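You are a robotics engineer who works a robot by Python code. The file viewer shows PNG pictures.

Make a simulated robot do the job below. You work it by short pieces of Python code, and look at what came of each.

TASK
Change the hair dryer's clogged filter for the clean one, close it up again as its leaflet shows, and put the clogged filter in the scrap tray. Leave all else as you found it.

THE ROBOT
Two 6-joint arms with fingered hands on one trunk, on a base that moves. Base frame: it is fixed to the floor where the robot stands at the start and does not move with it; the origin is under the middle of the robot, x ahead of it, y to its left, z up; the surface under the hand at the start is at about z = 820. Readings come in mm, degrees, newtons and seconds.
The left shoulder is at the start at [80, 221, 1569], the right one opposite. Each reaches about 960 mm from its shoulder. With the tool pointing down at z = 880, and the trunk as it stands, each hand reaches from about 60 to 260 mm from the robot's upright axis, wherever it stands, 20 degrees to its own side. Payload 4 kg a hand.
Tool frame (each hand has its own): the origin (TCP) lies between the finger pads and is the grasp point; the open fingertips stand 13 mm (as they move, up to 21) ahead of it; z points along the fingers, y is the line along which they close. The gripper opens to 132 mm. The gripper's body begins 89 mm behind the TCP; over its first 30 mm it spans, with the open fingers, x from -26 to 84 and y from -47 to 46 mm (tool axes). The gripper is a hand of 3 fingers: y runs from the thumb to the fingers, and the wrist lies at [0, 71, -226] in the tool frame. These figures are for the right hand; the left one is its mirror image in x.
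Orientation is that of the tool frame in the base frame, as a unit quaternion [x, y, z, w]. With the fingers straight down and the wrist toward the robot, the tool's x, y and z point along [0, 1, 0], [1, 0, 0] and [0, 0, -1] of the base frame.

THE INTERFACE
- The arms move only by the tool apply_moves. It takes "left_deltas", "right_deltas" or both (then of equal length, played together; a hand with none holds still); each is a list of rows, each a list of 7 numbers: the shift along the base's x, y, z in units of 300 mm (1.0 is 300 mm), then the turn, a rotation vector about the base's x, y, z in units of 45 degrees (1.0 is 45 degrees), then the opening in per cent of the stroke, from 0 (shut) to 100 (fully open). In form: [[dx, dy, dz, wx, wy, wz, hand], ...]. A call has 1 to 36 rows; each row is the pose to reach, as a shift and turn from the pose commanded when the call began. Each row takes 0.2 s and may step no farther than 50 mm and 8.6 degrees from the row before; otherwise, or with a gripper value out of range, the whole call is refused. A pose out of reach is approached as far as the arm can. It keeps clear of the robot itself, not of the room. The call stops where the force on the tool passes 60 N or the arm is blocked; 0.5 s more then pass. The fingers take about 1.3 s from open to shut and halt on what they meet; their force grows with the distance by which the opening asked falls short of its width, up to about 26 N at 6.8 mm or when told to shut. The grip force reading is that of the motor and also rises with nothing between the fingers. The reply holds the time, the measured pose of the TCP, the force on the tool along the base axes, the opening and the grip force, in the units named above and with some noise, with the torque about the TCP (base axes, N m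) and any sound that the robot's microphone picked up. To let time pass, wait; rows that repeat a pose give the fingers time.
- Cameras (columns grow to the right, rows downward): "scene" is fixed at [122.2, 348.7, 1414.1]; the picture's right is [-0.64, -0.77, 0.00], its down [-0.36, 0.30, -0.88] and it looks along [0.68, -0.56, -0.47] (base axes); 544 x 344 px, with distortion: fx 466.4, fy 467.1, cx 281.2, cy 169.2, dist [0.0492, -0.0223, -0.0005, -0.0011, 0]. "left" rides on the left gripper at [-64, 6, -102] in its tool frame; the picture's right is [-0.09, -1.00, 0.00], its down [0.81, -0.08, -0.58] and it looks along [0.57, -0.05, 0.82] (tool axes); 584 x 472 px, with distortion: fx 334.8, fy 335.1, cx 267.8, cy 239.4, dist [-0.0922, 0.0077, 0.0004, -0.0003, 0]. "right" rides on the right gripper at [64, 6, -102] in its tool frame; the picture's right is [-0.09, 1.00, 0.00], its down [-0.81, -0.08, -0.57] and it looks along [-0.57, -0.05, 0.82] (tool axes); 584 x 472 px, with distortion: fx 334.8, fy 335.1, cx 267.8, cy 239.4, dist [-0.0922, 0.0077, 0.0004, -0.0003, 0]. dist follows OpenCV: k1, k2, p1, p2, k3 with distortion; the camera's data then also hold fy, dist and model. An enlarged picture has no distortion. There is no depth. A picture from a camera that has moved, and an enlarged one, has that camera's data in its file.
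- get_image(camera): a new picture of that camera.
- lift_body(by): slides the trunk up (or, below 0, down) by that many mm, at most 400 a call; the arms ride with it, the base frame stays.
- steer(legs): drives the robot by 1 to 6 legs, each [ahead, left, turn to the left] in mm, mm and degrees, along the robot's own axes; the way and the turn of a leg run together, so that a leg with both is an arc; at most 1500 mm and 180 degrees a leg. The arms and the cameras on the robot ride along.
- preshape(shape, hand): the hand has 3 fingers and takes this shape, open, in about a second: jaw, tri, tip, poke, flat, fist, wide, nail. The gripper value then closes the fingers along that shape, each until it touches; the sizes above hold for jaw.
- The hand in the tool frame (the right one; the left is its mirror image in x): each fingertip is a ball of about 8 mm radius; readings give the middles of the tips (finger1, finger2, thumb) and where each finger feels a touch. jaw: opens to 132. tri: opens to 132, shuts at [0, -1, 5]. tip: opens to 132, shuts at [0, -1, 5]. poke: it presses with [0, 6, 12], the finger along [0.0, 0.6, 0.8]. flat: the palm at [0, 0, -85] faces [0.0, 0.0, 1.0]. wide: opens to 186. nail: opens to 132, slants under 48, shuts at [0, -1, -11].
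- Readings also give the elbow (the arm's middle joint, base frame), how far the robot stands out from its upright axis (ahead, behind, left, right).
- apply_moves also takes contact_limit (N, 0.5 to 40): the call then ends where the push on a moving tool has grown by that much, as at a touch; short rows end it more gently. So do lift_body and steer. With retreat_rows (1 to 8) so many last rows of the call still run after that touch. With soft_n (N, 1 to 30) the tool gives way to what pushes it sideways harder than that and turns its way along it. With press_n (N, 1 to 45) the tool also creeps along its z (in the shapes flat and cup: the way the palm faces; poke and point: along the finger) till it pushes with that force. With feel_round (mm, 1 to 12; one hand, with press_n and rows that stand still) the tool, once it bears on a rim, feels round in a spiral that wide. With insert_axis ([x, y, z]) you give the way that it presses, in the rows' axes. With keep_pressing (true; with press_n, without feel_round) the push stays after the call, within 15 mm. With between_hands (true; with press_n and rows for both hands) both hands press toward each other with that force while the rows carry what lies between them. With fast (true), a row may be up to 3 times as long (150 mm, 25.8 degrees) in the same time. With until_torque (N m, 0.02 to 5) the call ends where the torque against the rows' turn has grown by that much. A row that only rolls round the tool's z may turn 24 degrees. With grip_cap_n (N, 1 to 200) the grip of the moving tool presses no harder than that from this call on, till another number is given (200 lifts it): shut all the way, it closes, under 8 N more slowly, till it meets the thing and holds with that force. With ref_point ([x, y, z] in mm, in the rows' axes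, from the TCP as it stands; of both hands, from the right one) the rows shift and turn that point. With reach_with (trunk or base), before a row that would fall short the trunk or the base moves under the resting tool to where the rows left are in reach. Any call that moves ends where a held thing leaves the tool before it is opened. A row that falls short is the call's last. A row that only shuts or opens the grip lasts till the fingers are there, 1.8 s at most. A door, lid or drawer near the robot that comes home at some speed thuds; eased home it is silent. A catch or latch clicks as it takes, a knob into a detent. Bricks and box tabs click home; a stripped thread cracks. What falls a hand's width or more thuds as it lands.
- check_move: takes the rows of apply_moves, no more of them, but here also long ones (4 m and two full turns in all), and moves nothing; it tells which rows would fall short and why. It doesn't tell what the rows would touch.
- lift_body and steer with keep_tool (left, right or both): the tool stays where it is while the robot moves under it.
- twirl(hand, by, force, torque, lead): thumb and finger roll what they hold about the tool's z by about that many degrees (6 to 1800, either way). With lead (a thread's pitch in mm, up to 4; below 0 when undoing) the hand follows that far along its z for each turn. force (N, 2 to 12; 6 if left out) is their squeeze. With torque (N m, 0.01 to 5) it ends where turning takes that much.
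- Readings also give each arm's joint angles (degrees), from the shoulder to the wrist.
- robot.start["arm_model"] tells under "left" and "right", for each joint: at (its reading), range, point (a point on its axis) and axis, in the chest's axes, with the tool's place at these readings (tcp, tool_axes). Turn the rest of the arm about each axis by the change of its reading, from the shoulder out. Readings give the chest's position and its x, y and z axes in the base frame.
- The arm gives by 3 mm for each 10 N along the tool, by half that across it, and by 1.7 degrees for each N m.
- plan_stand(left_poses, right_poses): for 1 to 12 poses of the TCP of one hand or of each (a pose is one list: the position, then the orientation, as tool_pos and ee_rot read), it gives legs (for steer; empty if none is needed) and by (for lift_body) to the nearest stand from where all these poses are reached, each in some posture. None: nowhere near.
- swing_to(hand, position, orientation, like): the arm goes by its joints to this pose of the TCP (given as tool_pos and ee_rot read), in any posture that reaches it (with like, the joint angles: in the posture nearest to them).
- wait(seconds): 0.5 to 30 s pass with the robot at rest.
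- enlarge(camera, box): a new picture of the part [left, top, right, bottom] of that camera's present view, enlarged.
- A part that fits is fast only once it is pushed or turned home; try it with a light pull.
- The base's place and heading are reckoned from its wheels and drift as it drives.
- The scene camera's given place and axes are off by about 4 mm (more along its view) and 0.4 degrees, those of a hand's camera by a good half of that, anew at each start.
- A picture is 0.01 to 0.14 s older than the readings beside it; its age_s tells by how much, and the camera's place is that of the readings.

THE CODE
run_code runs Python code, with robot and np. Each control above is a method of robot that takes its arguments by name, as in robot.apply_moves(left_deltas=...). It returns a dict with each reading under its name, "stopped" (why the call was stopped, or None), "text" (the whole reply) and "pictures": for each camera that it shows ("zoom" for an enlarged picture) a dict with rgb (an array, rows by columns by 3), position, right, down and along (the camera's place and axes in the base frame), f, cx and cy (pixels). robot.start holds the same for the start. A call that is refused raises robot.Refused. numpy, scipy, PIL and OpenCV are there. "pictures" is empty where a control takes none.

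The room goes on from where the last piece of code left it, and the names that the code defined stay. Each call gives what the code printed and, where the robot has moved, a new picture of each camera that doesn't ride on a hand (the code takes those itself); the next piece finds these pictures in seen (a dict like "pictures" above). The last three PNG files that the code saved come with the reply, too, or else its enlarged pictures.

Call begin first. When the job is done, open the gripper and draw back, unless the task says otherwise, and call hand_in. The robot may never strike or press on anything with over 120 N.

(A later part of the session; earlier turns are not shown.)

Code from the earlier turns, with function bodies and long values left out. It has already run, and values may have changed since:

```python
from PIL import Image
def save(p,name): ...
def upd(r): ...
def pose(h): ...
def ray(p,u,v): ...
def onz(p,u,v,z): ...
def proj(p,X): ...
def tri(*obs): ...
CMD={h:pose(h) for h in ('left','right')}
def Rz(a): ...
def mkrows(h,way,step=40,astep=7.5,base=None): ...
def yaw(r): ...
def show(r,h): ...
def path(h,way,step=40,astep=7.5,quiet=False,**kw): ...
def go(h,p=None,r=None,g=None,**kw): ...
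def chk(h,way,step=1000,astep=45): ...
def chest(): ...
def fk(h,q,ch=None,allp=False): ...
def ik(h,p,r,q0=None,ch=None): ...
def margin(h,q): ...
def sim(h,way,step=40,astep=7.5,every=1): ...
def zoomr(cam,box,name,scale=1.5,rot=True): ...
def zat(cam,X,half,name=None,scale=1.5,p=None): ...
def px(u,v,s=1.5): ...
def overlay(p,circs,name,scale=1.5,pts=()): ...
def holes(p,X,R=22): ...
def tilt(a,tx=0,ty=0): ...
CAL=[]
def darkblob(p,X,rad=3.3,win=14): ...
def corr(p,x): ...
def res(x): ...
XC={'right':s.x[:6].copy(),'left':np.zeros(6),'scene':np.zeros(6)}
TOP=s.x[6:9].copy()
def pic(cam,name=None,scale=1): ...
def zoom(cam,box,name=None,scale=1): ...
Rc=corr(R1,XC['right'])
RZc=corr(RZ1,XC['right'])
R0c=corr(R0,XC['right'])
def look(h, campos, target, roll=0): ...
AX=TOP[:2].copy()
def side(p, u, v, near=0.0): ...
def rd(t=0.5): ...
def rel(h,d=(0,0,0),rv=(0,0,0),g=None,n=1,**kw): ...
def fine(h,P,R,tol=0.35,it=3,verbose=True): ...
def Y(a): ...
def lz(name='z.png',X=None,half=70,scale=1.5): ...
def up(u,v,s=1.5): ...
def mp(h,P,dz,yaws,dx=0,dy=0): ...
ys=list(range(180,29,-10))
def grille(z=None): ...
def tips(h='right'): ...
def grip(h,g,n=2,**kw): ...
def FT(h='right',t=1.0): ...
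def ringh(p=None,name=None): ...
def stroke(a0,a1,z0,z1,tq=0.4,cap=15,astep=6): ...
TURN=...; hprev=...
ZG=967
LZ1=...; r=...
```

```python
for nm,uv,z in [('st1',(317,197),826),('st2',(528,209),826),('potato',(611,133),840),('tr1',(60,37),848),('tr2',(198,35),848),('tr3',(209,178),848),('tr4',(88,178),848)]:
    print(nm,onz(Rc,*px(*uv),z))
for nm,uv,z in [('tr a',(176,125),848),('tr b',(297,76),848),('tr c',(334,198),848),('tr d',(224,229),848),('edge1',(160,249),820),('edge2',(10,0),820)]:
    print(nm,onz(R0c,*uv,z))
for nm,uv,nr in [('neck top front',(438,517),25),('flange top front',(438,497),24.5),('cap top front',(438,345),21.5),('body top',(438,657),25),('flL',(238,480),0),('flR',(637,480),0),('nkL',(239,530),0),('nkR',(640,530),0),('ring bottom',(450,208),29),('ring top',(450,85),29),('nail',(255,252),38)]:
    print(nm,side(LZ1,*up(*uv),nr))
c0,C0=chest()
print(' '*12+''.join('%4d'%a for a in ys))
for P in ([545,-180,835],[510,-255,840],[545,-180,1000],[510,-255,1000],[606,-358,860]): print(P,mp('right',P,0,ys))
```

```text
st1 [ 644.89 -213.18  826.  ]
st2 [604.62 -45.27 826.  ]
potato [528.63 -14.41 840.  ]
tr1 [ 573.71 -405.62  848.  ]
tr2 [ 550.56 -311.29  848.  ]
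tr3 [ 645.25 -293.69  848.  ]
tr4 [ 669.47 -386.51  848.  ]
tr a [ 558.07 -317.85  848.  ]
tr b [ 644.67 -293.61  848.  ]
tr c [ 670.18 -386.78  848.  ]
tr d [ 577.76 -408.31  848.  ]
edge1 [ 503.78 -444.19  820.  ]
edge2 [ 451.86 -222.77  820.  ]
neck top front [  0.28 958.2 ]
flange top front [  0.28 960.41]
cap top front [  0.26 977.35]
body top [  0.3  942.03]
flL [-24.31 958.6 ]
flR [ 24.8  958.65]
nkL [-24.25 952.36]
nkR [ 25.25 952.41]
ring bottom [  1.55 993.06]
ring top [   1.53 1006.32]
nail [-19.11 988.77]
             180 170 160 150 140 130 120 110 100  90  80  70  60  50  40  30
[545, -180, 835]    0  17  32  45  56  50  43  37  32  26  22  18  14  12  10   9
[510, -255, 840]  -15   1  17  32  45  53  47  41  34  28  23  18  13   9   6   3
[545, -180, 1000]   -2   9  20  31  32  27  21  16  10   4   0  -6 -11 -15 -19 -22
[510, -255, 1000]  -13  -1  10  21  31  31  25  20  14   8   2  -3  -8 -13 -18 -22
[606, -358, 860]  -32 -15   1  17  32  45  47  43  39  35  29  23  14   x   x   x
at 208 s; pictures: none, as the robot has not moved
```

```python
RING_GRIP_Z=-5.5
pl,rl=CMD['left']; sim('left',[(pl+[-35,35,5],None,None)])
go('left',pl+[-35,35,5])
RP=np.array([538.,-150])
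r=path('right',[(np.r_[AX,1015],None,None),(np.r_[RP,1015],Y(125),None),(np.r_[RP,870],None,None)],step=25)
pic('right','r.png',1.5)
r=go('right',np.r_[RP,826],step=3,contact_limit=2.5); FT(); pic('right','r2.png',1.5);
```

```text
2 [(np.float64(0.0), 38), (np.float64(0.0), 34)] end [-21. -19.   0. 113. -37. -42. -81.]
left t 209.9 pos [488.6  69.4 985.1] rv [  26.65  -52.36 -127.27] F [-0.3, -1.1, 0.1] T [0.0, -0.02, 0.0] gap 131.8 gf 0.0 J [-22.0, -20.0, 0.0, 113.4, -37.7, -41.8, -80.2] STOP None
    {'right_touch': [[9.7, 29.4, 6.4], [-9.3, 28.2, 4.8], [1.4, -27.5, 4.0]], "left joints allow a turn about the tool's z of": [30.0, -300.0]}
right t 213.0 pos [ 536.  -150.6  870.8] rv [  0.4  -0.4 124.8] F [-0.4, 0.6, 0.5] T [0.01, 0.03, 0.0] gap 50.5 gf 9.9 J [-16.9, 8.7, 0.0, 78.1, -38.6, -76.1, -101.8] STOP None
    {'right_touch': [[10.2, 29.5, 4.4], [-9.0, 27.0, 5.0], [1.0, -27.8, 4.3]], "right joints allow a turn about the tool's z of": [80.0, -50.0]}
  resync; dev 10.2 0.4
right t 216.4 pos [ 537.1 -149.5  836.1] rv [  0.3  -0.3 124.8] F [0.5, 0.0, 0.0] T [0.01, -0.05, 0.02] gap 50.5 gf 10.3 J [-17.0, 10.2, 0.0, 70.2, -39.8, -71.2, -97.4] STOP stopped in row 14 (right hand): the force on the tool changed by as much as was asked; the commanded pose now lies on the row's line, as far along as the tool got
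    {'right_touch': [[9.9, 28.7, 4.2], [-9.2, 26.8, 4.2], [1.0, -27.5, 4.4]], "right joints allow a turn about the tool's z of": [290.0, -60.0], 'stopped in row 14 (right hand)': "the force on the tool changed by as much as was asked; the commanded pose now lies on the row's line, as far along as the tool got"}
  pos [ 536.8 -149.5  836.2] yaw [  0.3  -0.5 124.8] F [ 0.7 -0.1  1.1] Ftool [-0.52 -0.47 -1.1 ] T [0.   0.03 0.  ] gap 50.5 gf 10.0 {'right_touch': [[9.9, 27.9, 5.0], [-9.1, 27.0, 5.5], [1.6, -27.9, 3.5]]}
at 217 s; pictures: scene, r.png, r2.png
```

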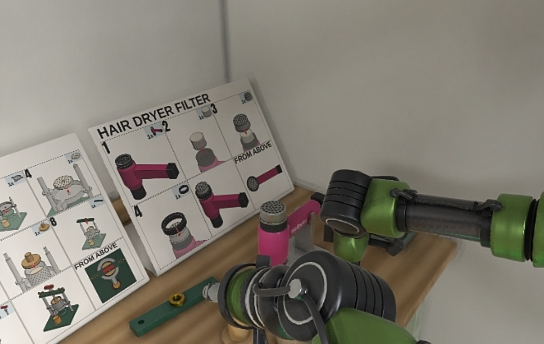

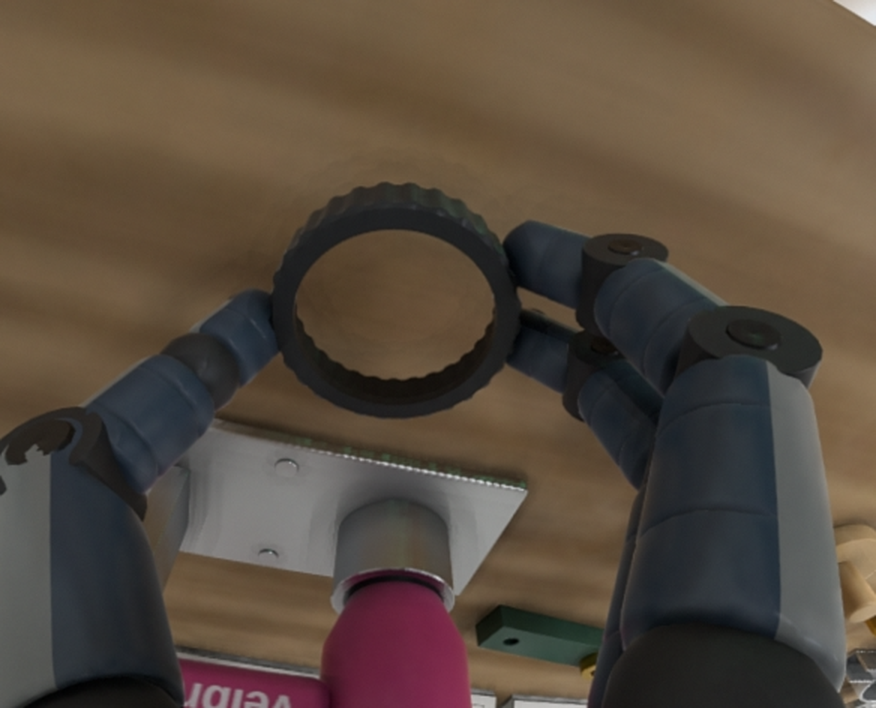

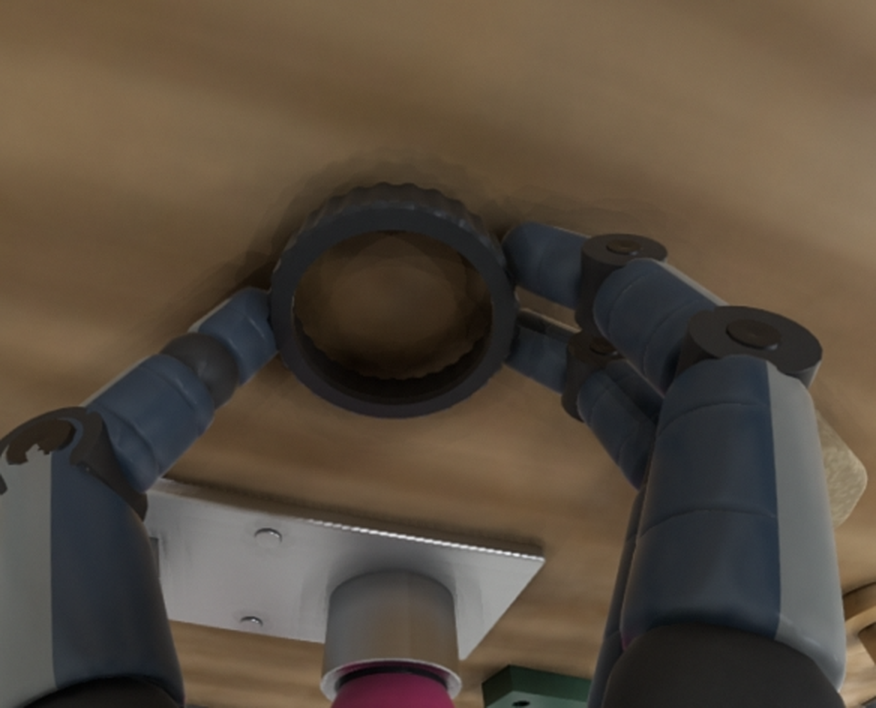

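```python
ZT=836.1
grip('right',0,3,grip_cap_n=1); 
r=grip('right',42,2); r=grip('right',50,2); print({k:v for k,v in r.items() if 'sound' in k}); 
r=go('right',CMD['right'][0]+[0,0,4],g=60)
RR0=pic('right','r.png',1.5)
r=path('right',[(np.r_[RP,900],None,None)],step=25); RR1=pic('right','r2.png',1.5)
```

```text
{}
right t 220.6 pos [ 538.5 -150.   838.4] rv [  0.3  -0.5 124.8] F [0.5, 0.4, 0.2] T [0.0, -0.01, -0.02] gap 79.7 gf 0.0 J [-16.9, 10.2, 0.0, 70.8, -39.7, -71.6, -97.9] STOP None
    {"right joints allow a turn about the tool's z of": [290.0, -60.0]}
right t 221.7 pos [ 539.9 -150.4  898.2] rv [  0.3  -0.5 124.8] F [-0.4, 0.6, -0.9] T [0.01, 0.03, 0.02] gap 80.2 gf 0.0 J [-16.8, 8.5, 0.0, 83.0, -38.0, -79.8, -104.8] STOP None
    {"right joints allow a turn about the tool's z of": [60.0, -50.0]}
at 222 s; pictures: scene, r.png, r2.png
```

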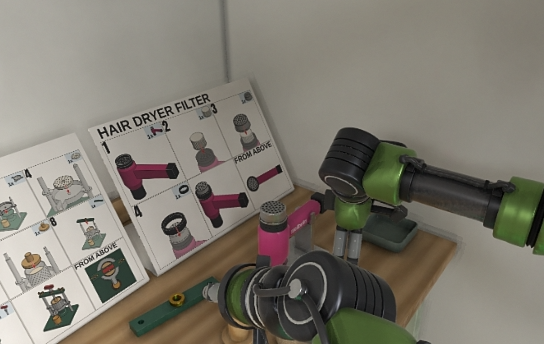

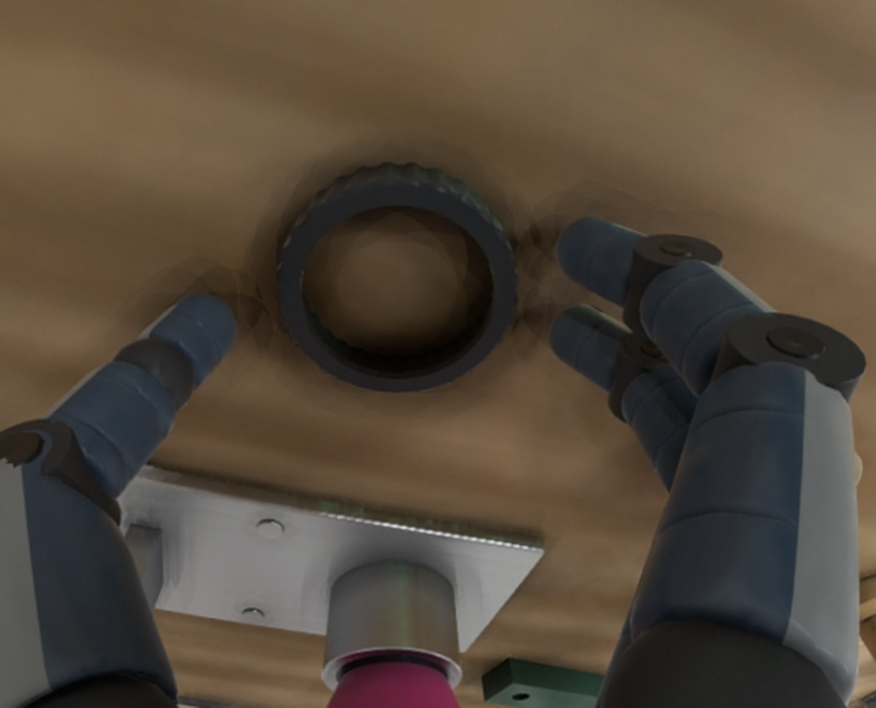

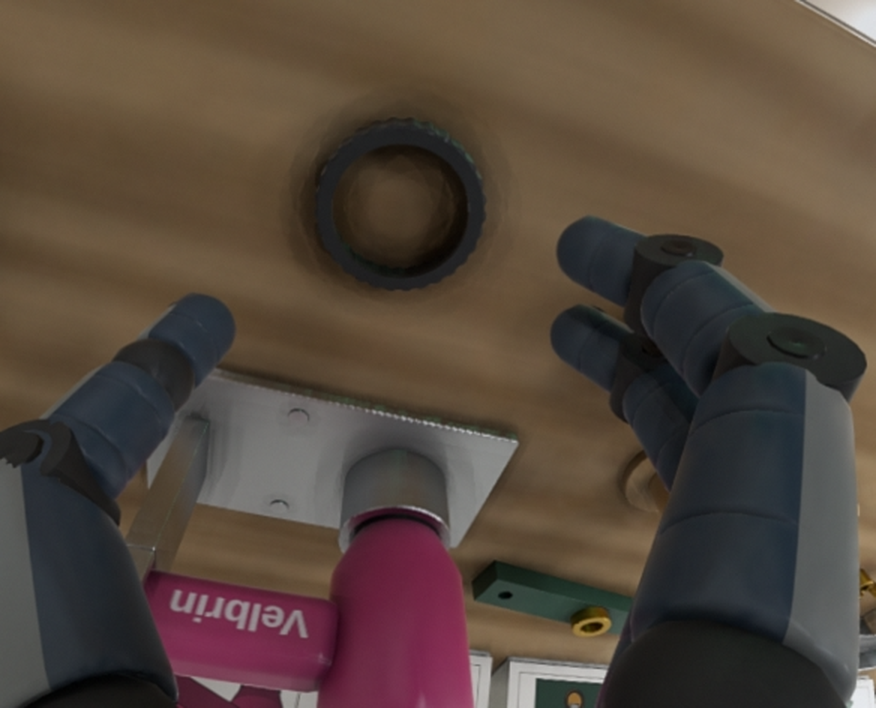

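```python
r=path('right',[(np.r_[RP,1015],None,None),(np.r_[AX,1015],Y(86),None),(np.r_[AX,1000],None,52)],step=30)
for i in range(2):
    X,n,p=grille(); print(X-TOP,n,pose('right')[0]-CMD['right'][0]); 
    if i==0: go('right',np.r_[AX,976],step=6,quiet=True,contact_limit=4)
grip('right',40); grip('right',0,3,grip_cap_n=7); FT()
lz(X=np.r_[AX,968],half=55); pic('right','r.png',1.5);
```

```text
right t 224.4 pos [ 660.6  -84.  1000.7] rv [-0.27 -0.27 86.1 ] F [0.1, -0.1, 0.0] T [0.0, -0.03, 0.02] gap 71.7 gf 1.0 J [-19.6, 41.1, 0.0, 49.5, -37.9, -105.0, -71.8] STOP None
    {"right joints allow a turn about the tool's z of": [40.0, -100.0]}
[0.08 0.91 0.  ] 37 [ 0.75 -0.93  0.7 ]
[-0.12  2.07  0.  ] 37 [ 1.45 -0.63 -3.  ]
  pos [661.  -83.8 972.9] yaw [-0.18  0.   86.22] F [-0.2  0.4 -0.6] Ftool [0.23 0.39 0.6 ] T [-0.02  0.01  0.  ] gap 37.6 gf 5.1 {'right_touch': [[8.1, 22.1, 5.8], [-8.6, 20.2, 4.7], [0.5, -21.1, 3.5]]}
at 230 s; pictures: scene, z.png, r.png
```

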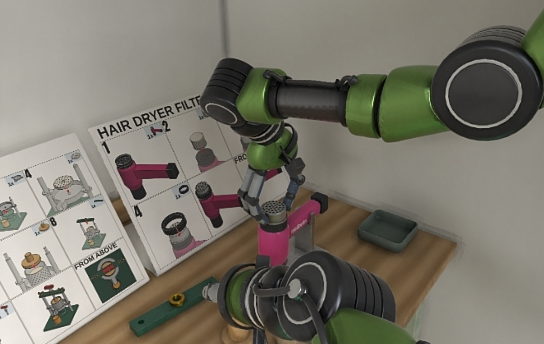

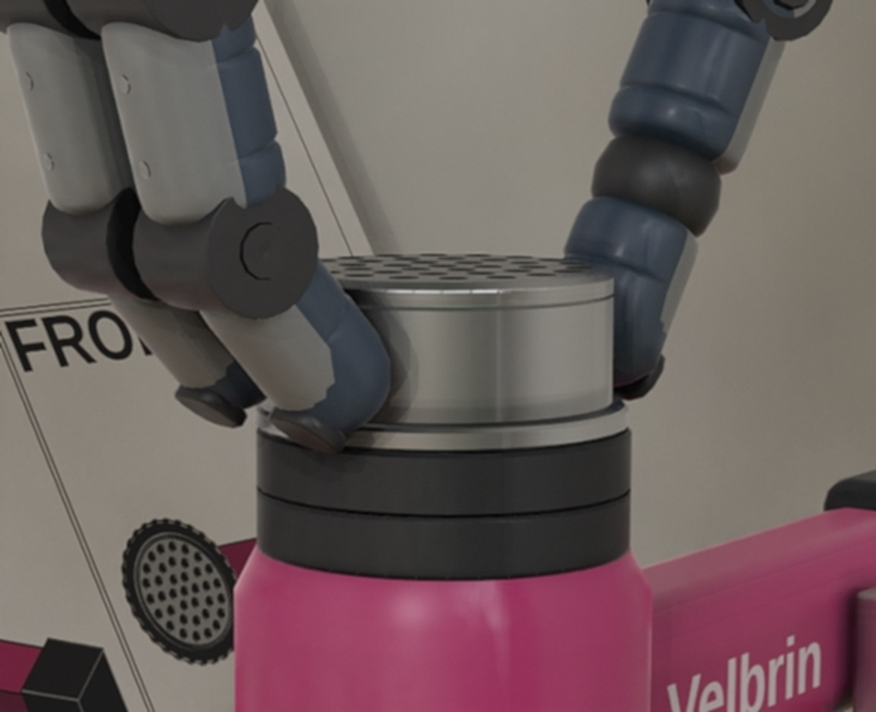

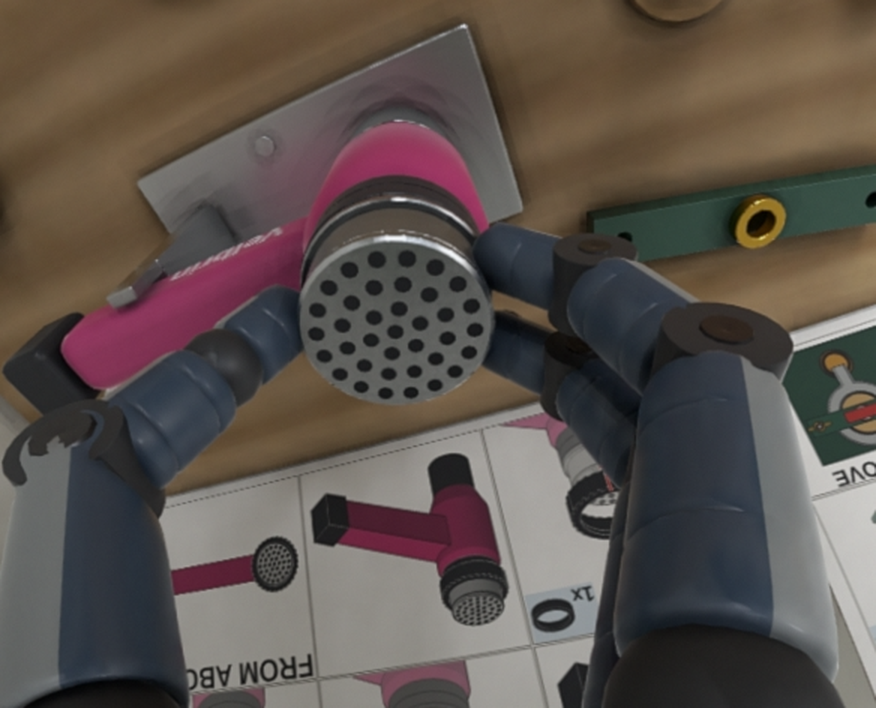

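```python
grip('right',0,2,grip_cap_n=8)
r=go('right',np.r_[AX,985],step=2,quiet=True,contact_limit=3); print(r['stopped']); FT(); lz('z0.png',X=np.r_[AX,970],half=55)
if not r['stopped']:
    r=go('right',np.r_[AX,1015],step=4,quiet=True,contact_limit=3); print(r['stopped']); FT(); LZ2=lz('z1.png',X=np.r_[AX,975],half=55)
    RH=pic('right','r.png',1.5)
```

```text
None
  pos [661.7 -84.  984.6] yaw [-0.18  0.   86.22] F [ 0.  -0.3 -0.2] Ftool [-0.02 -0.3   0.2 ] T [-0.01  0.02 -0.01] gap 36.3 gf 5.9 {'right_touch': [[7.9, 22.2, 5.6], [-9.3, 21.5, 5.1], [-0.1, -20.7, 4.1]]}
None
  pos [ 660.4  -85.3 1013.2] yaw [-0.18  0.   86.22] F [-0.4  0.8  0.5] Ftool [ 0.45  0.77 -0.5 ] T [ 0.   -0.01  0.01] gap 36.3 gf 5.8 {'right_touch': [[7.6, 22.9, 6.2], [-9.1, 21.3, 5.1], [-0.5, -20.4, 3.7]]}
at 237 s; pictures: scene, z0.png, z1.png, r.png
```

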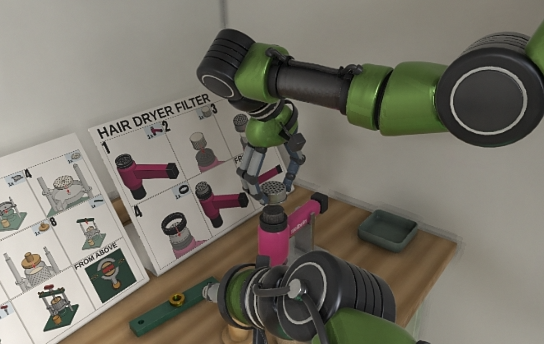

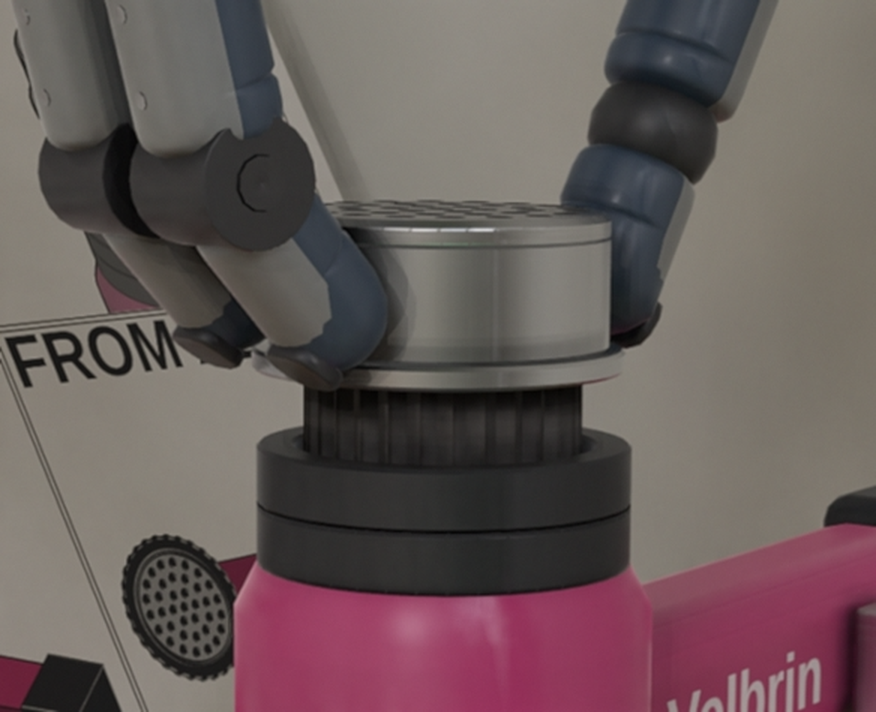

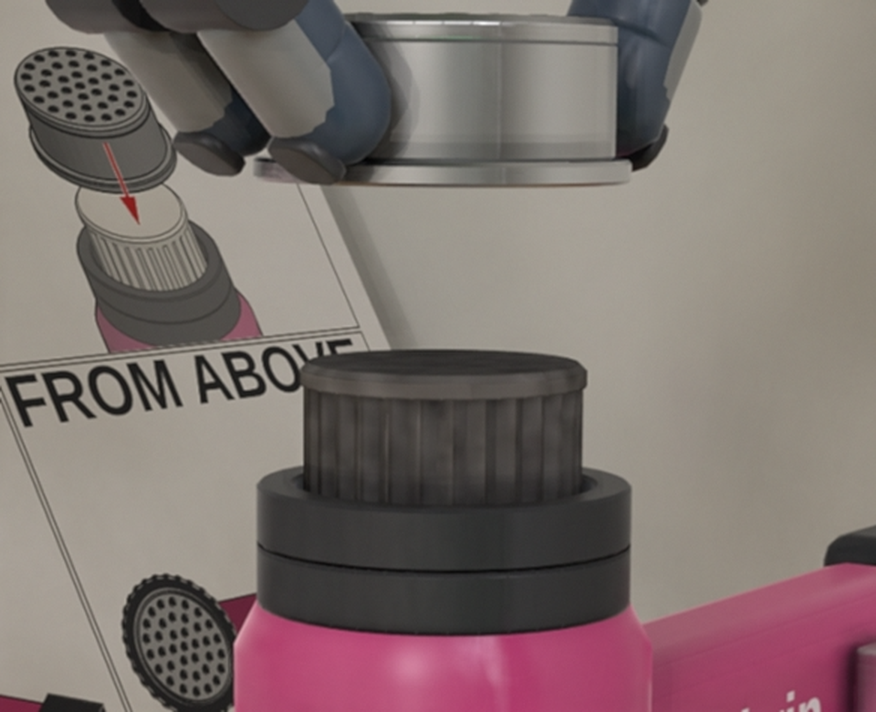

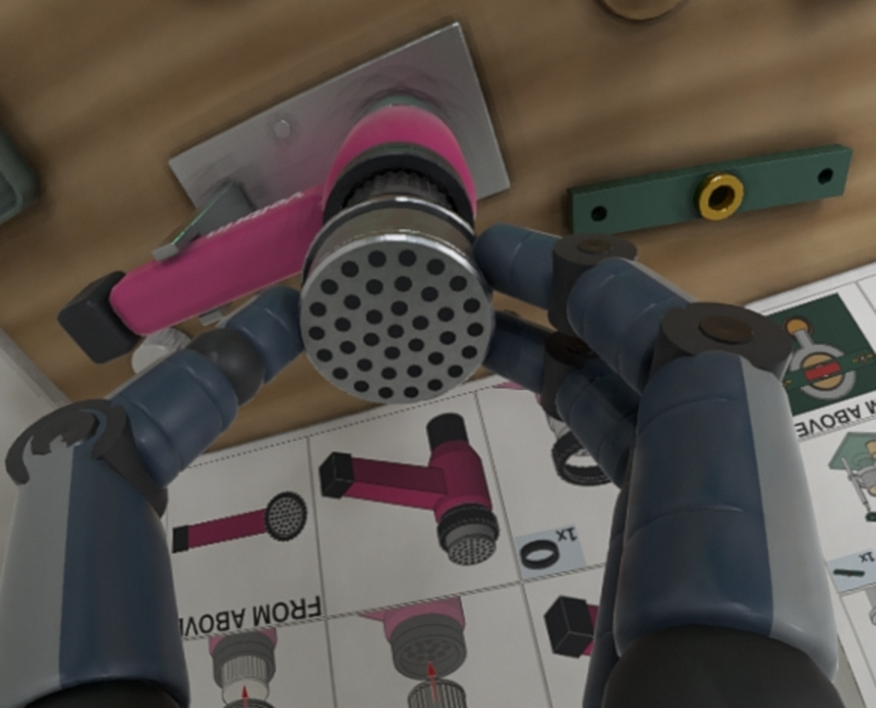

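```python
for nm,uv,nr in [('fL',(301,372),0),('fR',(587,372),0),('f top front',(444,377),18),('pleatL',(303,440),0),('pleatR',(583,440),0),('neckL',(257,500),0),('neckR',(631,500),0),('neck top front',(444,508),25),('boreL',(291,486),0),('boreR',(597,486),0),('body top',(444,634),25)]:
    print(nm,side(LZ2,*up(*uv),nr))
CP=np.array([525.,-242])
r=path('right',[(np.r_[CP,1015],Y(140),None),(np.r_[CP,865],None,None)],step=25)
r=go('right',np.r_[CP,828],step=3,contact_limit=2.5,quiet=True); print(r['stopped']); FT(); pic('right','r.png',1.5);
```

```text
fL [-17.72 971.82]
fR [ 19.8  971.92]
f top front [  0.99 973.14]
pleatL [-17.5  962.83]
pleatR [ 19.37 962.92]
neckL [-23.62 954.82]
neckR [ 25.79 954.95]
neck top front [  1.02 957.75]
boreL [-19.11 956.7 ]
boreR [ 21.28 956.81]
body top [  1.06 941.99]
right t 240.1 pos [ 526.2 -243.6  862.5] rv [  0.21   0.   140.16] F [0.1, -0.7, -1.3] T [0.0, 0.02, 0.03] gap 38.3 gf 7.9 J [-3.3, 2.1, 0.0, 84.9, -30.7, -59.5, -127.5] STOP None
    {'right_touch': [[8.4, 22.3, 5.1], [-8.7, 20.9, 4.8], [0.5, -21.2, 3.9]], "right joints allow a turn about the tool's z of": [110.0, -30.0]}
stopped in row 12 (right hand): the force on the tool changed by as much as was asked; the commanded pose now lies on the row's line, as far along as the tool got
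  pos [ 525.1 -242.8  835.2] yaw [  0.11  -0.11 140.16] F [0.  0.5 1. ] Ftool [-0.38  0.32 -1.  ] T [-0.03 -0.01  0.01] gap 37.7 gf 8.1 {'right_touch': [[8.6, 21.8, 5.2], [-8.8, 20.0, 4.9], [0.3, -20.5, 4.3]]}
at 244 s; pictures: scene, r.png
```

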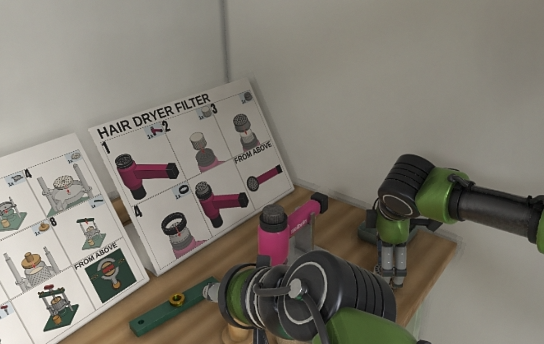

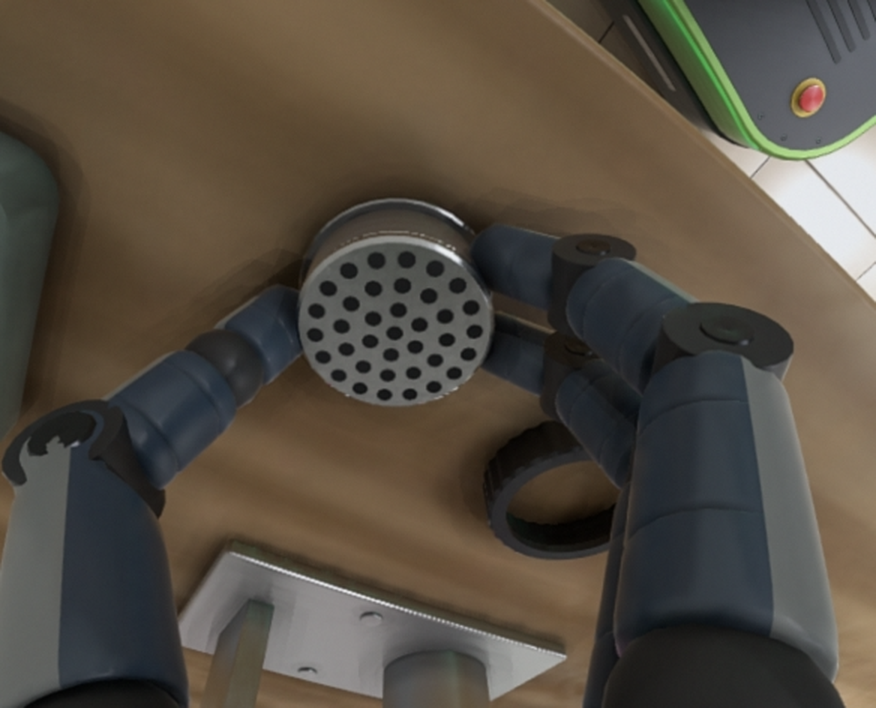

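```python
grip('right',33,2); grip('right',46,2)
go('right',np.r_[CP,845],quiet=True); go('right',np.r_[CP,890],quiet=True); CPIC=pic('right','r0.png',1.2)
r=path('right',[(np.r_[CP,1015],None,None),(np.r_[AX,1015],Y(86),None),(np.r_[AX,1000],None,44)],step=30)
FP=zat('right',np.r_[AX,965],80); overlay(FP,[(np.r_[AX,973],18.7),(np.r_[AX,957.5],24.7)],'z.png')
go('right',np.r_[AX,974.5],step=5,contact_limit=4)
grip('right',34); grip('right',0,4,grip_cap_n=6); FT()
lz('z1.png',X=np.r_[AX,968],half=55);
```

```text
right t 251.2 pos [659.  -82.9 999.7] rv [ 0.09  0.45 85.76] F [-0.5, 0.1, 0.2] T [-0.06, 0.0, 0.0] gap 58.5 gf 0.0 J [-19.7, 41.6, 0.0, 48.4, -37.6, -105.2, -71.4] STOP None
    {"right joints allow a turn about the tool's z of": [40.0, -100.0]}
right t 252.9 pos [660.2 -83.3 973.9] rv [ 0.18  0.36 85.76] F [-0.3, 0.1, 0.7] T [0.0, 0.0, 0.03] gap 58.5 gf 0.1 J [-19.7, 42.7, 0.0, 42.4, -36.9, -101.2, -68.4] STOP None
    {"right joints allow a turn about the tool's z of": [20.0, -100.0]}
  pos [660.  -82.9 973.7] yaw [ 0.18  0.36 85.87] F [ 0.4 -0.2  0.2] Ftool [-0.41 -0.17 -0.2 ] T [-0.03 -0.01  0.  ] gap 32.1 gf 6.1 {'right_touch': [[9.3, 17.5, 4.7], [-10.2, 15.7, 5.6], [0.7, -18.0, 3.4]]}
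at 257 s; pictures: scene, r0.png, z.png, z1.png
```

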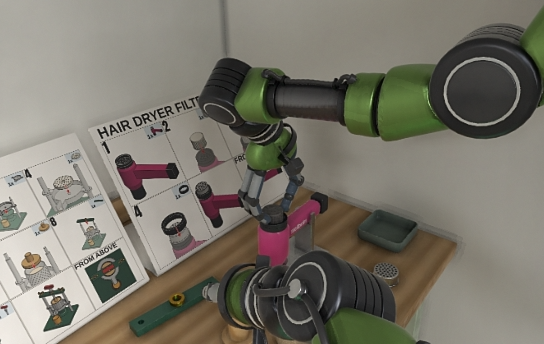

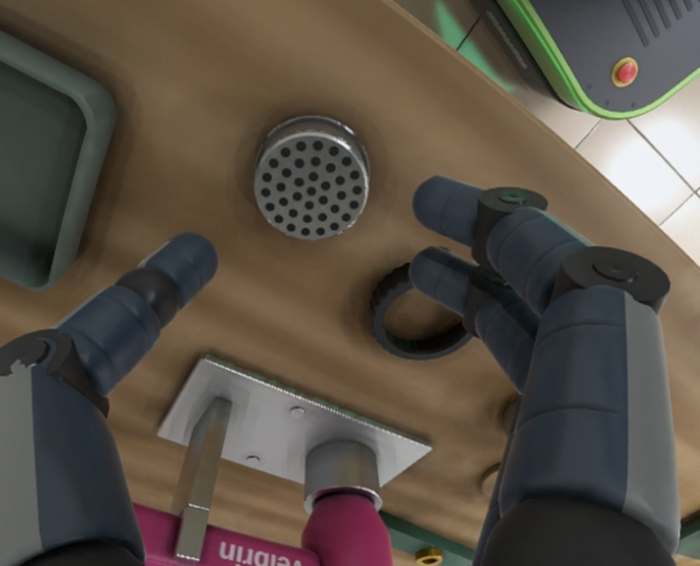

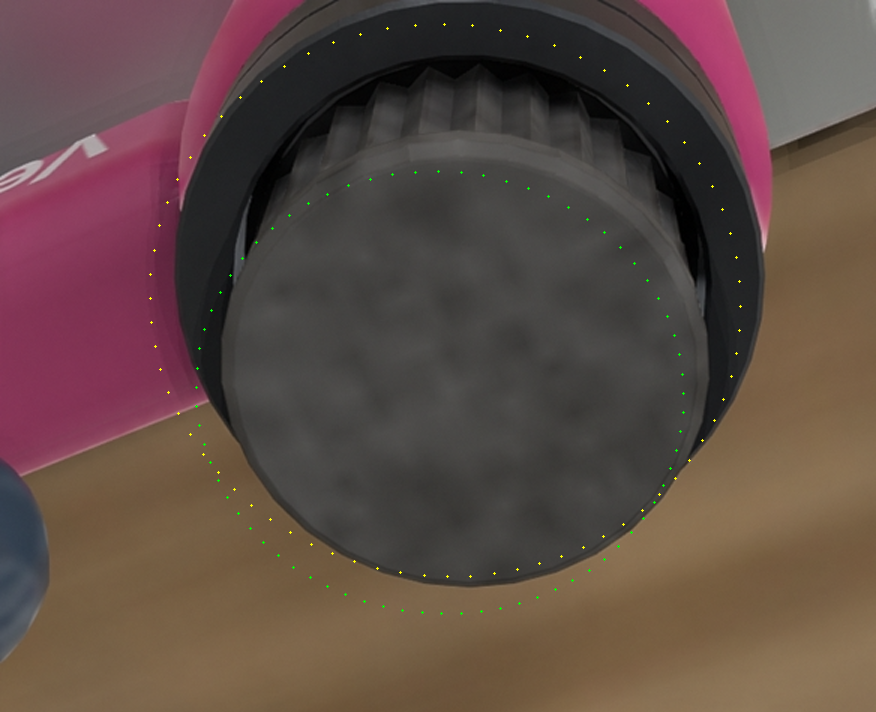

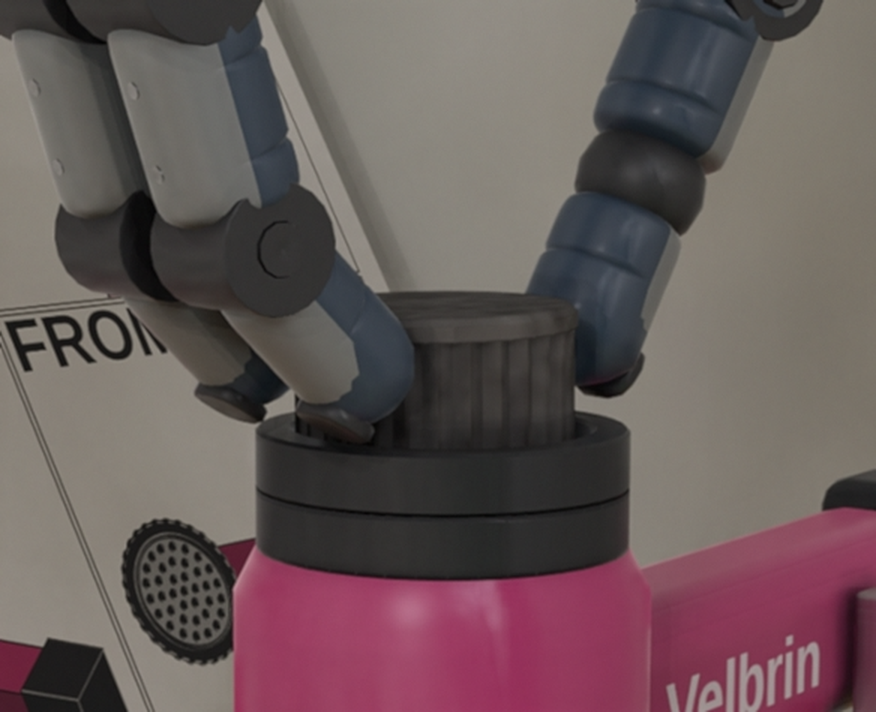

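```python
r=go('right',np.r_[AX,990],step=2,quiet=True,contact_limit=3); print(r['stopped']); FT(); lz('z0.png',X=np.r_[AX,970],half=55)
if not r['stopped']:
    r=go('right',np.r_[AX,1015],step=5,quiet=True,contact_limit=3); print(r['stopped']); FT(); LZ3=lz('z1.png',X=np.r_[AX,980],half=60)
    RH=pic('right','r.png',1.5)
```

```text
None
  pos [658.8 -82.8 988.8] yaw [ 0.18  0.36 85.87] F [-0.4  0.5 -0.7] Ftool [0.43 0.47 0.7 ] T [0.   0.01 0.02] gap 32.3 gf 5.7 {'right_touch': [[8.8, 16.8, 4.9], [-9.8, 16.9, 5.3], [-0.3, -18.4, 3.9]]}
None
  pos [ 658.1  -82.2 1014.3] yaw [ 0.18  0.36 85.87] F [-0.1  0.4 -0.1] Ftool [0.13 0.39 0.1 ] T [0.01 0.   0.  ] gap 32.3 gf 6.4 {'right_touch': [[8.7, 16.6, 4.8], [-10.6, 16.7, 5.4], [-0.6, -18.6, 4.4]]}
at 263 s; pictures: scene, z0.png, z1.png, r.png
```

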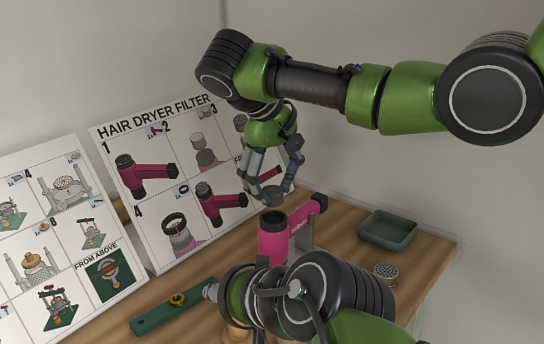

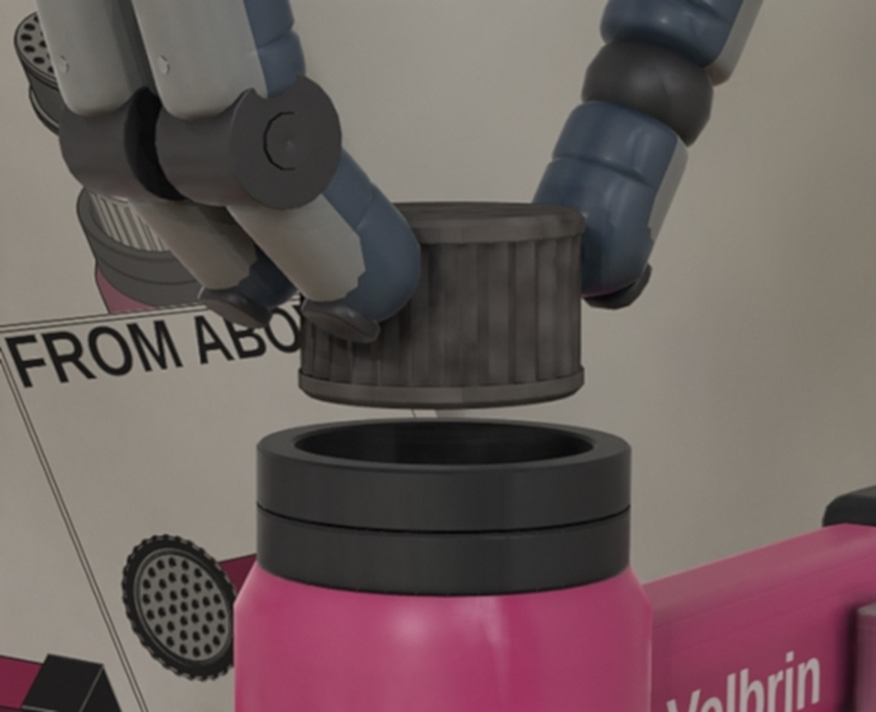

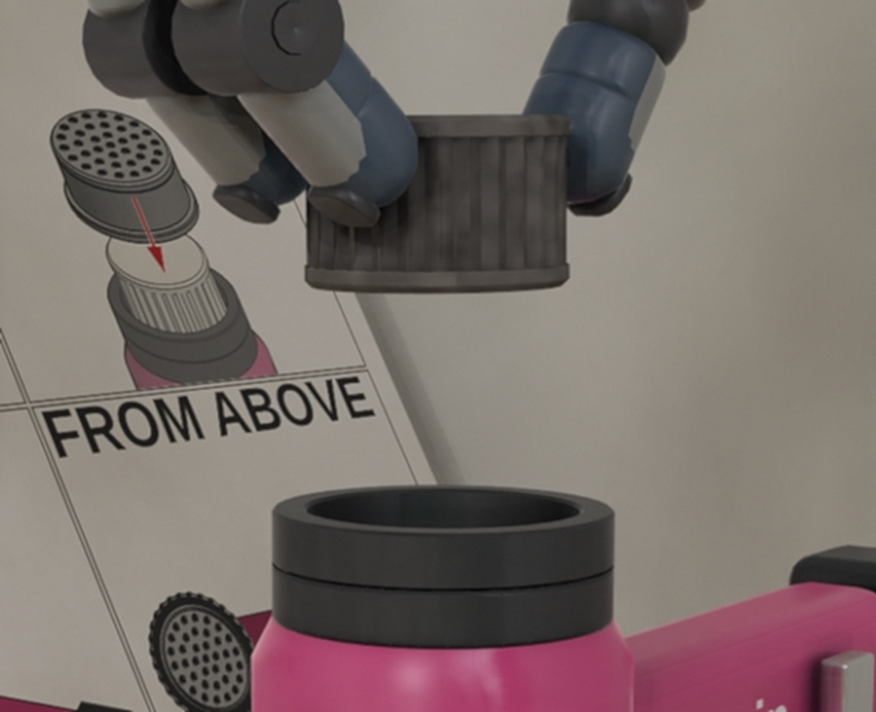

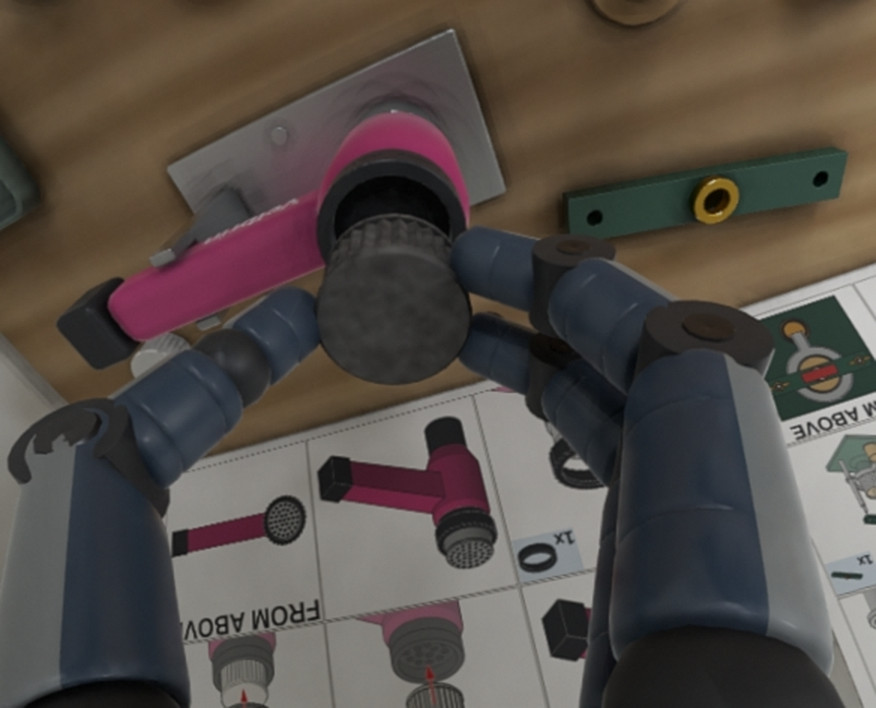

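```python
sim('right',[([590,-200,1015],Y(100),None),([575,-300,960],Y(90),None)],step=25)
r=path('right',[([590,-200,1015],Y(100),None),([575,-300,960],Y(90),None)],step=25)
T1=pic('right','r.png',1.5)
Image.fromarray(R0c['rgb']).resize((876,708),Image.LANCZOS).save('r0.png')
```

```text
11 [(np.float64(0.0), 8), (np.float64(0.0), 8), (np.float64(0.0), 9), (np.float64(0.0), 10), (np.float64(0.0), 11), (np.float64(0.0), 13), (np.float64(0.0), 14), (np.float64(0.0), 15), (np.float64(0.0), 17), (np.float64(0.0), 18), (np.float64(0.0), 19)] end [  1.  18.   0.  80. -40. -96. -96.]
right t 265.4 pos [ 575.4 -299.9  959.6] rv [ 0.09  0.09 89.89] F [-0.5, -0.1, -0.2] T [0.01, 0.0, 0.02] gap 32.4 gf 6.0 J [1.0, 17.7, 0.0, 80.9, -40.3, -96.0, -96.2] STOP None
    {'right_touch': [[8.9, 16.7, 5.6], [-10.5, 17.3, 4.4], [-0.4, -18.3, 4.0]], "right joints allow a turn about the tool's z of": [30.0, -70.0]}
at 265 s; pictures: scene, r.png, r0.png
```

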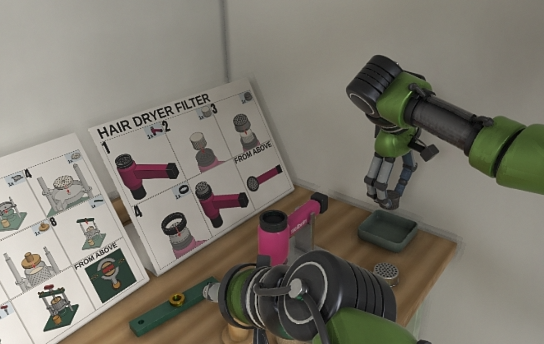

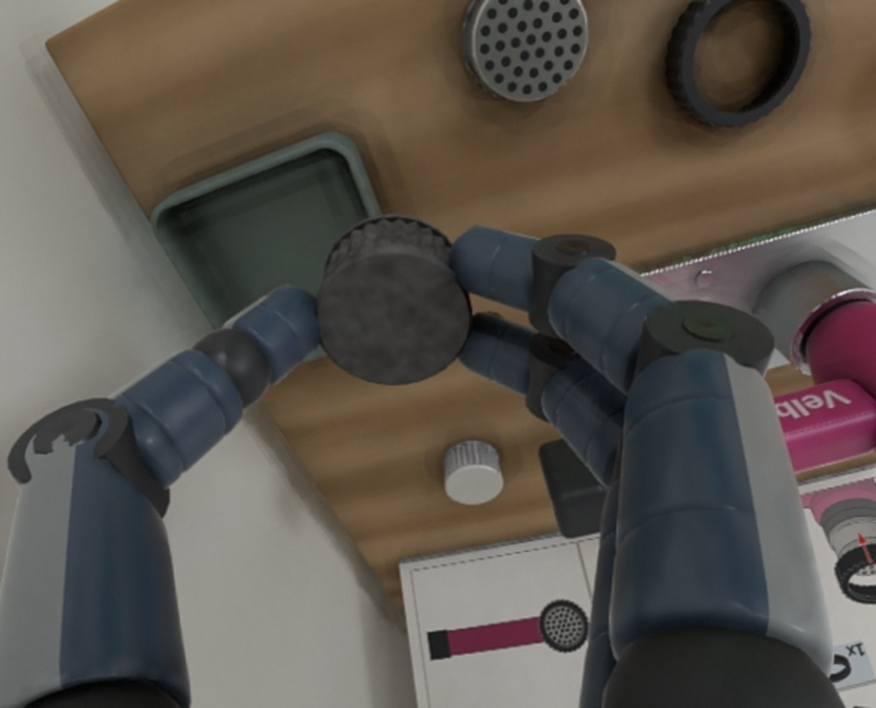

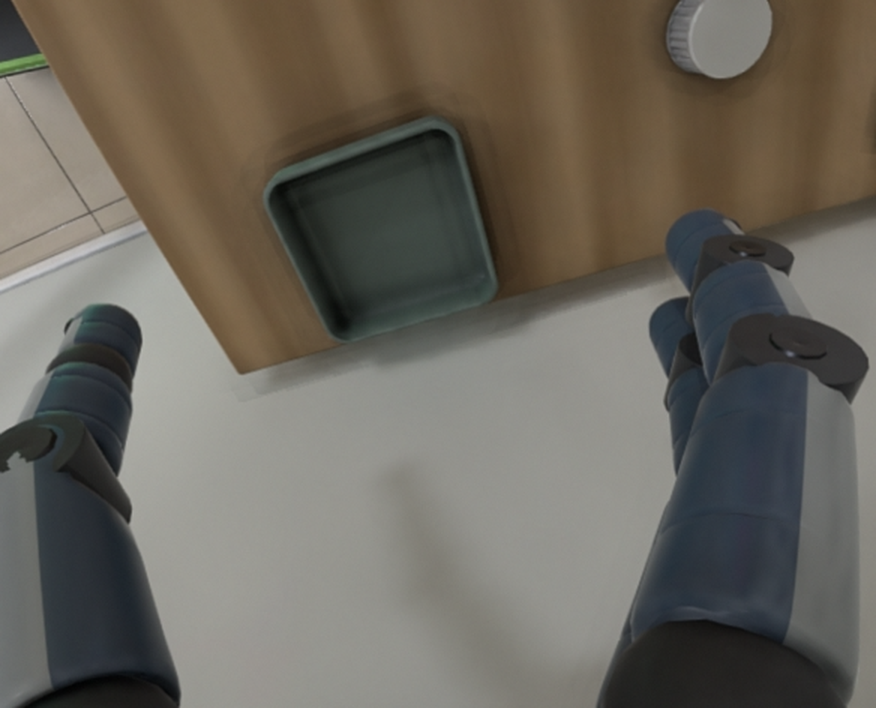

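```python
print('corner',tri((T1,*px(47,42)),(R0c,*px(241,374))))
print('tray rim A',tri((T1,*px(341,139)),(R0c,*px(271,187)),(Rc,*px(194,40))))
print('tray rim B',tri((T1,*px(157,213)),(R0c,*px(338,337)),(Rc,*px(63,42))))
print('filter',tri((T1,*px(474,484)),(R0c,*px(731,37)),(RZc,*px(100,479,1.7))))
for uv in [(271,187),(444,121),(492,294),(338,337)]: print(onz(R0c,*px(*uv),849))
print('wall base',[onz(R0c,*px(*uv),0) for uv in [(0,281),(140,222)]])
print('table edge',onz(T1,*px(265,405),820),onz(T1,*px(398,605),820))
print('leaflet',onz(T1,*px(402,562),822),onz(T1,*px(560,535),822))
print('handle end',tri((T1,*px(563,535)),(RZc,*px(140,392,1.7))), tri((corr(CAL[5]['full'],XC['right']),(750-700)/.6,(345-283)/.6),(RZc,*px(185,437,1.7)),(corr(CAL[2]['full'],XC['right']),(753-700)/.6,75/.6)))
c0,C0=chest()
print(' '*22+''.join('%4d'%a for a in ys))
for dz in (-40,-70,-170,-200):
  for P in ([611,-351,845],[611,-351,930],[768,-266,840],[768,-266,990],[660,-83,990]): print('%4d'%dz,'%-17s'%P,mp('right',P,dz,ys))
```

```text
corner (array([ 500.18, -449.58,  811.25]), [0.9, 0.9])
tray rim A (array([ 556.09, -321.66,  828.24]), [0.4, 1.4, 1.5])
tray rim B (array([ 577.41, -410.29,  836.92]), [0.9, 0.5, 1.2])
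filter (array([ 772.43, -268.42,  838.43]), [0.8, 1.2, 0.4])
[ 561.63 -317.58  849.  ]
[ 643.7  -296.18  849.  ]
[ 665.07 -383.86  849.  ]
[ 579.69 -403.29  849.  ]
wall base [array([-432.75, -687.03,    0.  ]), array([  -1.21, -585.03,    0.  ])]
table edge [ 707.77 -395.42  820.  ] [ 955.61 -335.98  820.  ]
leaflet [ 882.85 -325.49  822.  ] [ 859.79 -198.22  822.  ]
handle end (array([ 677.73, -242.32,  943.41]), [4.1, 4.1]) (array([ 698.1 , -230.35,  917.01]), [1.3, 1.7, 2.9])
                       180 170 160 150 140 130 120 110 100  90  80  70  60  50  40  30
 -40 [611, -351, 845]   -29 -14   1  16  30  43  51  47  41  36  31  27  23  16   x   x
 -40 [611, -351, 930]   -25 -12   0  12  24  35  40  35  29  24  18  13   8   4   0  -2
 -40 [768, -266, 840]     x   x   x   x   x   x   x   x   x   x   x   x   x   x   x   x
 -40 [768, -266, 990]   -13   0  13  26  33  29  22  10   x   x   x   x   x   x   x   x
 -40 [660, -83, 990]      7  18  29  37  33  28  23  18  13   8   4   0  -1  -3  -4  -4
 -70 [611, -351, 845]   -27 -13   1  15  28  40  48  42  37  31  26  21  17  14  11  10
 -70 [611, -351, 930]   -24 -12   0  11  22  33  36  31  26  20  15   9   4   0  -3  -7
 -70 [768, -266, 840]     x   x   x   x   x   x   x   x   x   x   x   x   x   x   x   x
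 -70 [768, -266, 990]   -12   0  12  24  36  35  29  22   8   x   x   x   x   x   x   x
 -70 [660, -83, 990]      6  17  27  33  29  24  19  14   9   4   0  -3  -6  -9 -11 -12
-170 [611, -351, 845]   -24 -12   0  10  21  32  34  29  24  18  13   8   3  -1  -5  -9
-170 [611, -351, 930]   -21 -11  -1   7  17  26  23  19  14   9   4  -1  -6 -11 -16 -20
-170 [768, -266, 840]   -13   0  14  28  29  23  14   x   x   x   x   x   x   x   x   x
-170 [768, -266, 990]   -12  -1   9  19  29  32  28  24  20  17  12   x   x   x   x   x
-170 [660, -83, 990]      4  13  22  21  17  13   9   4   0  -5 -10 -15 -19 -22 -25 -28
-200 [611, -351, 845]   -23 -12  -1   9  20  30  30  25  20  15   9   4   0  -5  -9 -13
-200 [611, -351, 930]   -20 -11  -2   7  16  23  19  15  11   6   1  -4  -9 -14 -19 -23
-200 [768, -266, 840]   -13   0  13  25  35  31  25  15   x   x   x   x   x   x   x   x
-200 [768, -266, 990]   -11  -1   8  18  27  29  25  21  17  14  11   x   x   x   x   x
-200 [660, -83, 990]      3  12  20  18  14  10   6   1  -3  -8 -13 -17 -22 -26 -29 -31
at 265 s; pictures: none, as the robot has not moved
```

```python
def lift(by):
    old={h:pose(h)[0] for h in CMD}
    r=upd(robot.lift_body(by=by,keep_tool='both')); print('lift',r['stopped'],r['chest position'],[pose(h)[0]-old[h] for h in CMD],r['left_joint angles'],r['right_joint angles'])
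    for h in CMD: CMD[h]=pose(h)
lift(-35)
TR=np.array([611.,-350])
w=[(np.r_[TR,930],Y(75),None),(np.r_[TR,890],Y(63),None)]
sim('right',w,step=20); r=path('right',w,step=20,contact_limit=6)
p=pic('right'); overlay(p,[(np.r_[TR,823],19)],'r.png')
z=zoom('scene',[340,170,440,270],'z.png',1.5)
```

```text
lift None [1.8, 0.1, 1485.7] [array([ 0.5, -0.1,  1.4]), array([ 0. , -0.1,  0.2])] [-22.0, -20.0, 0.0, 119.1, -34.2, -46.5, -85.0] [1.0, 18.1, 0.0, 86.0, -40.8, -100.2, -99.8]
6 [(np.float64(0.0), 16), (np.float64(0.0), 16), (np.float64(0.0), 16), (np.float64(0.0), 17), (np.float64(0.0), 17), (np.float64(0.0), 17)] end [  7.  33.   0.  51. -37. -98. -70.]
right t 271.3 pos [ 610.7 -350.8  889.3] rv [ 0.    0.34 63.04] F [1.5, -1.0, -0.1] T [0.02, -0.02, 0.05] gap 32.0 gf 5.7 J [6.7, 31.5, 0.0, 53.3, -37.9, -98.9, -70.9] STOP None
    {'right_touch': [[9.7, 16.9, 5.5], [-9.1, 17.2, 5.3], [1.2, -18.2, 4.8]], "right joints allow a turn about the tool's z of": [250.0, -90.0]}
at 271 s; pictures: scene, r.png, z.png
```

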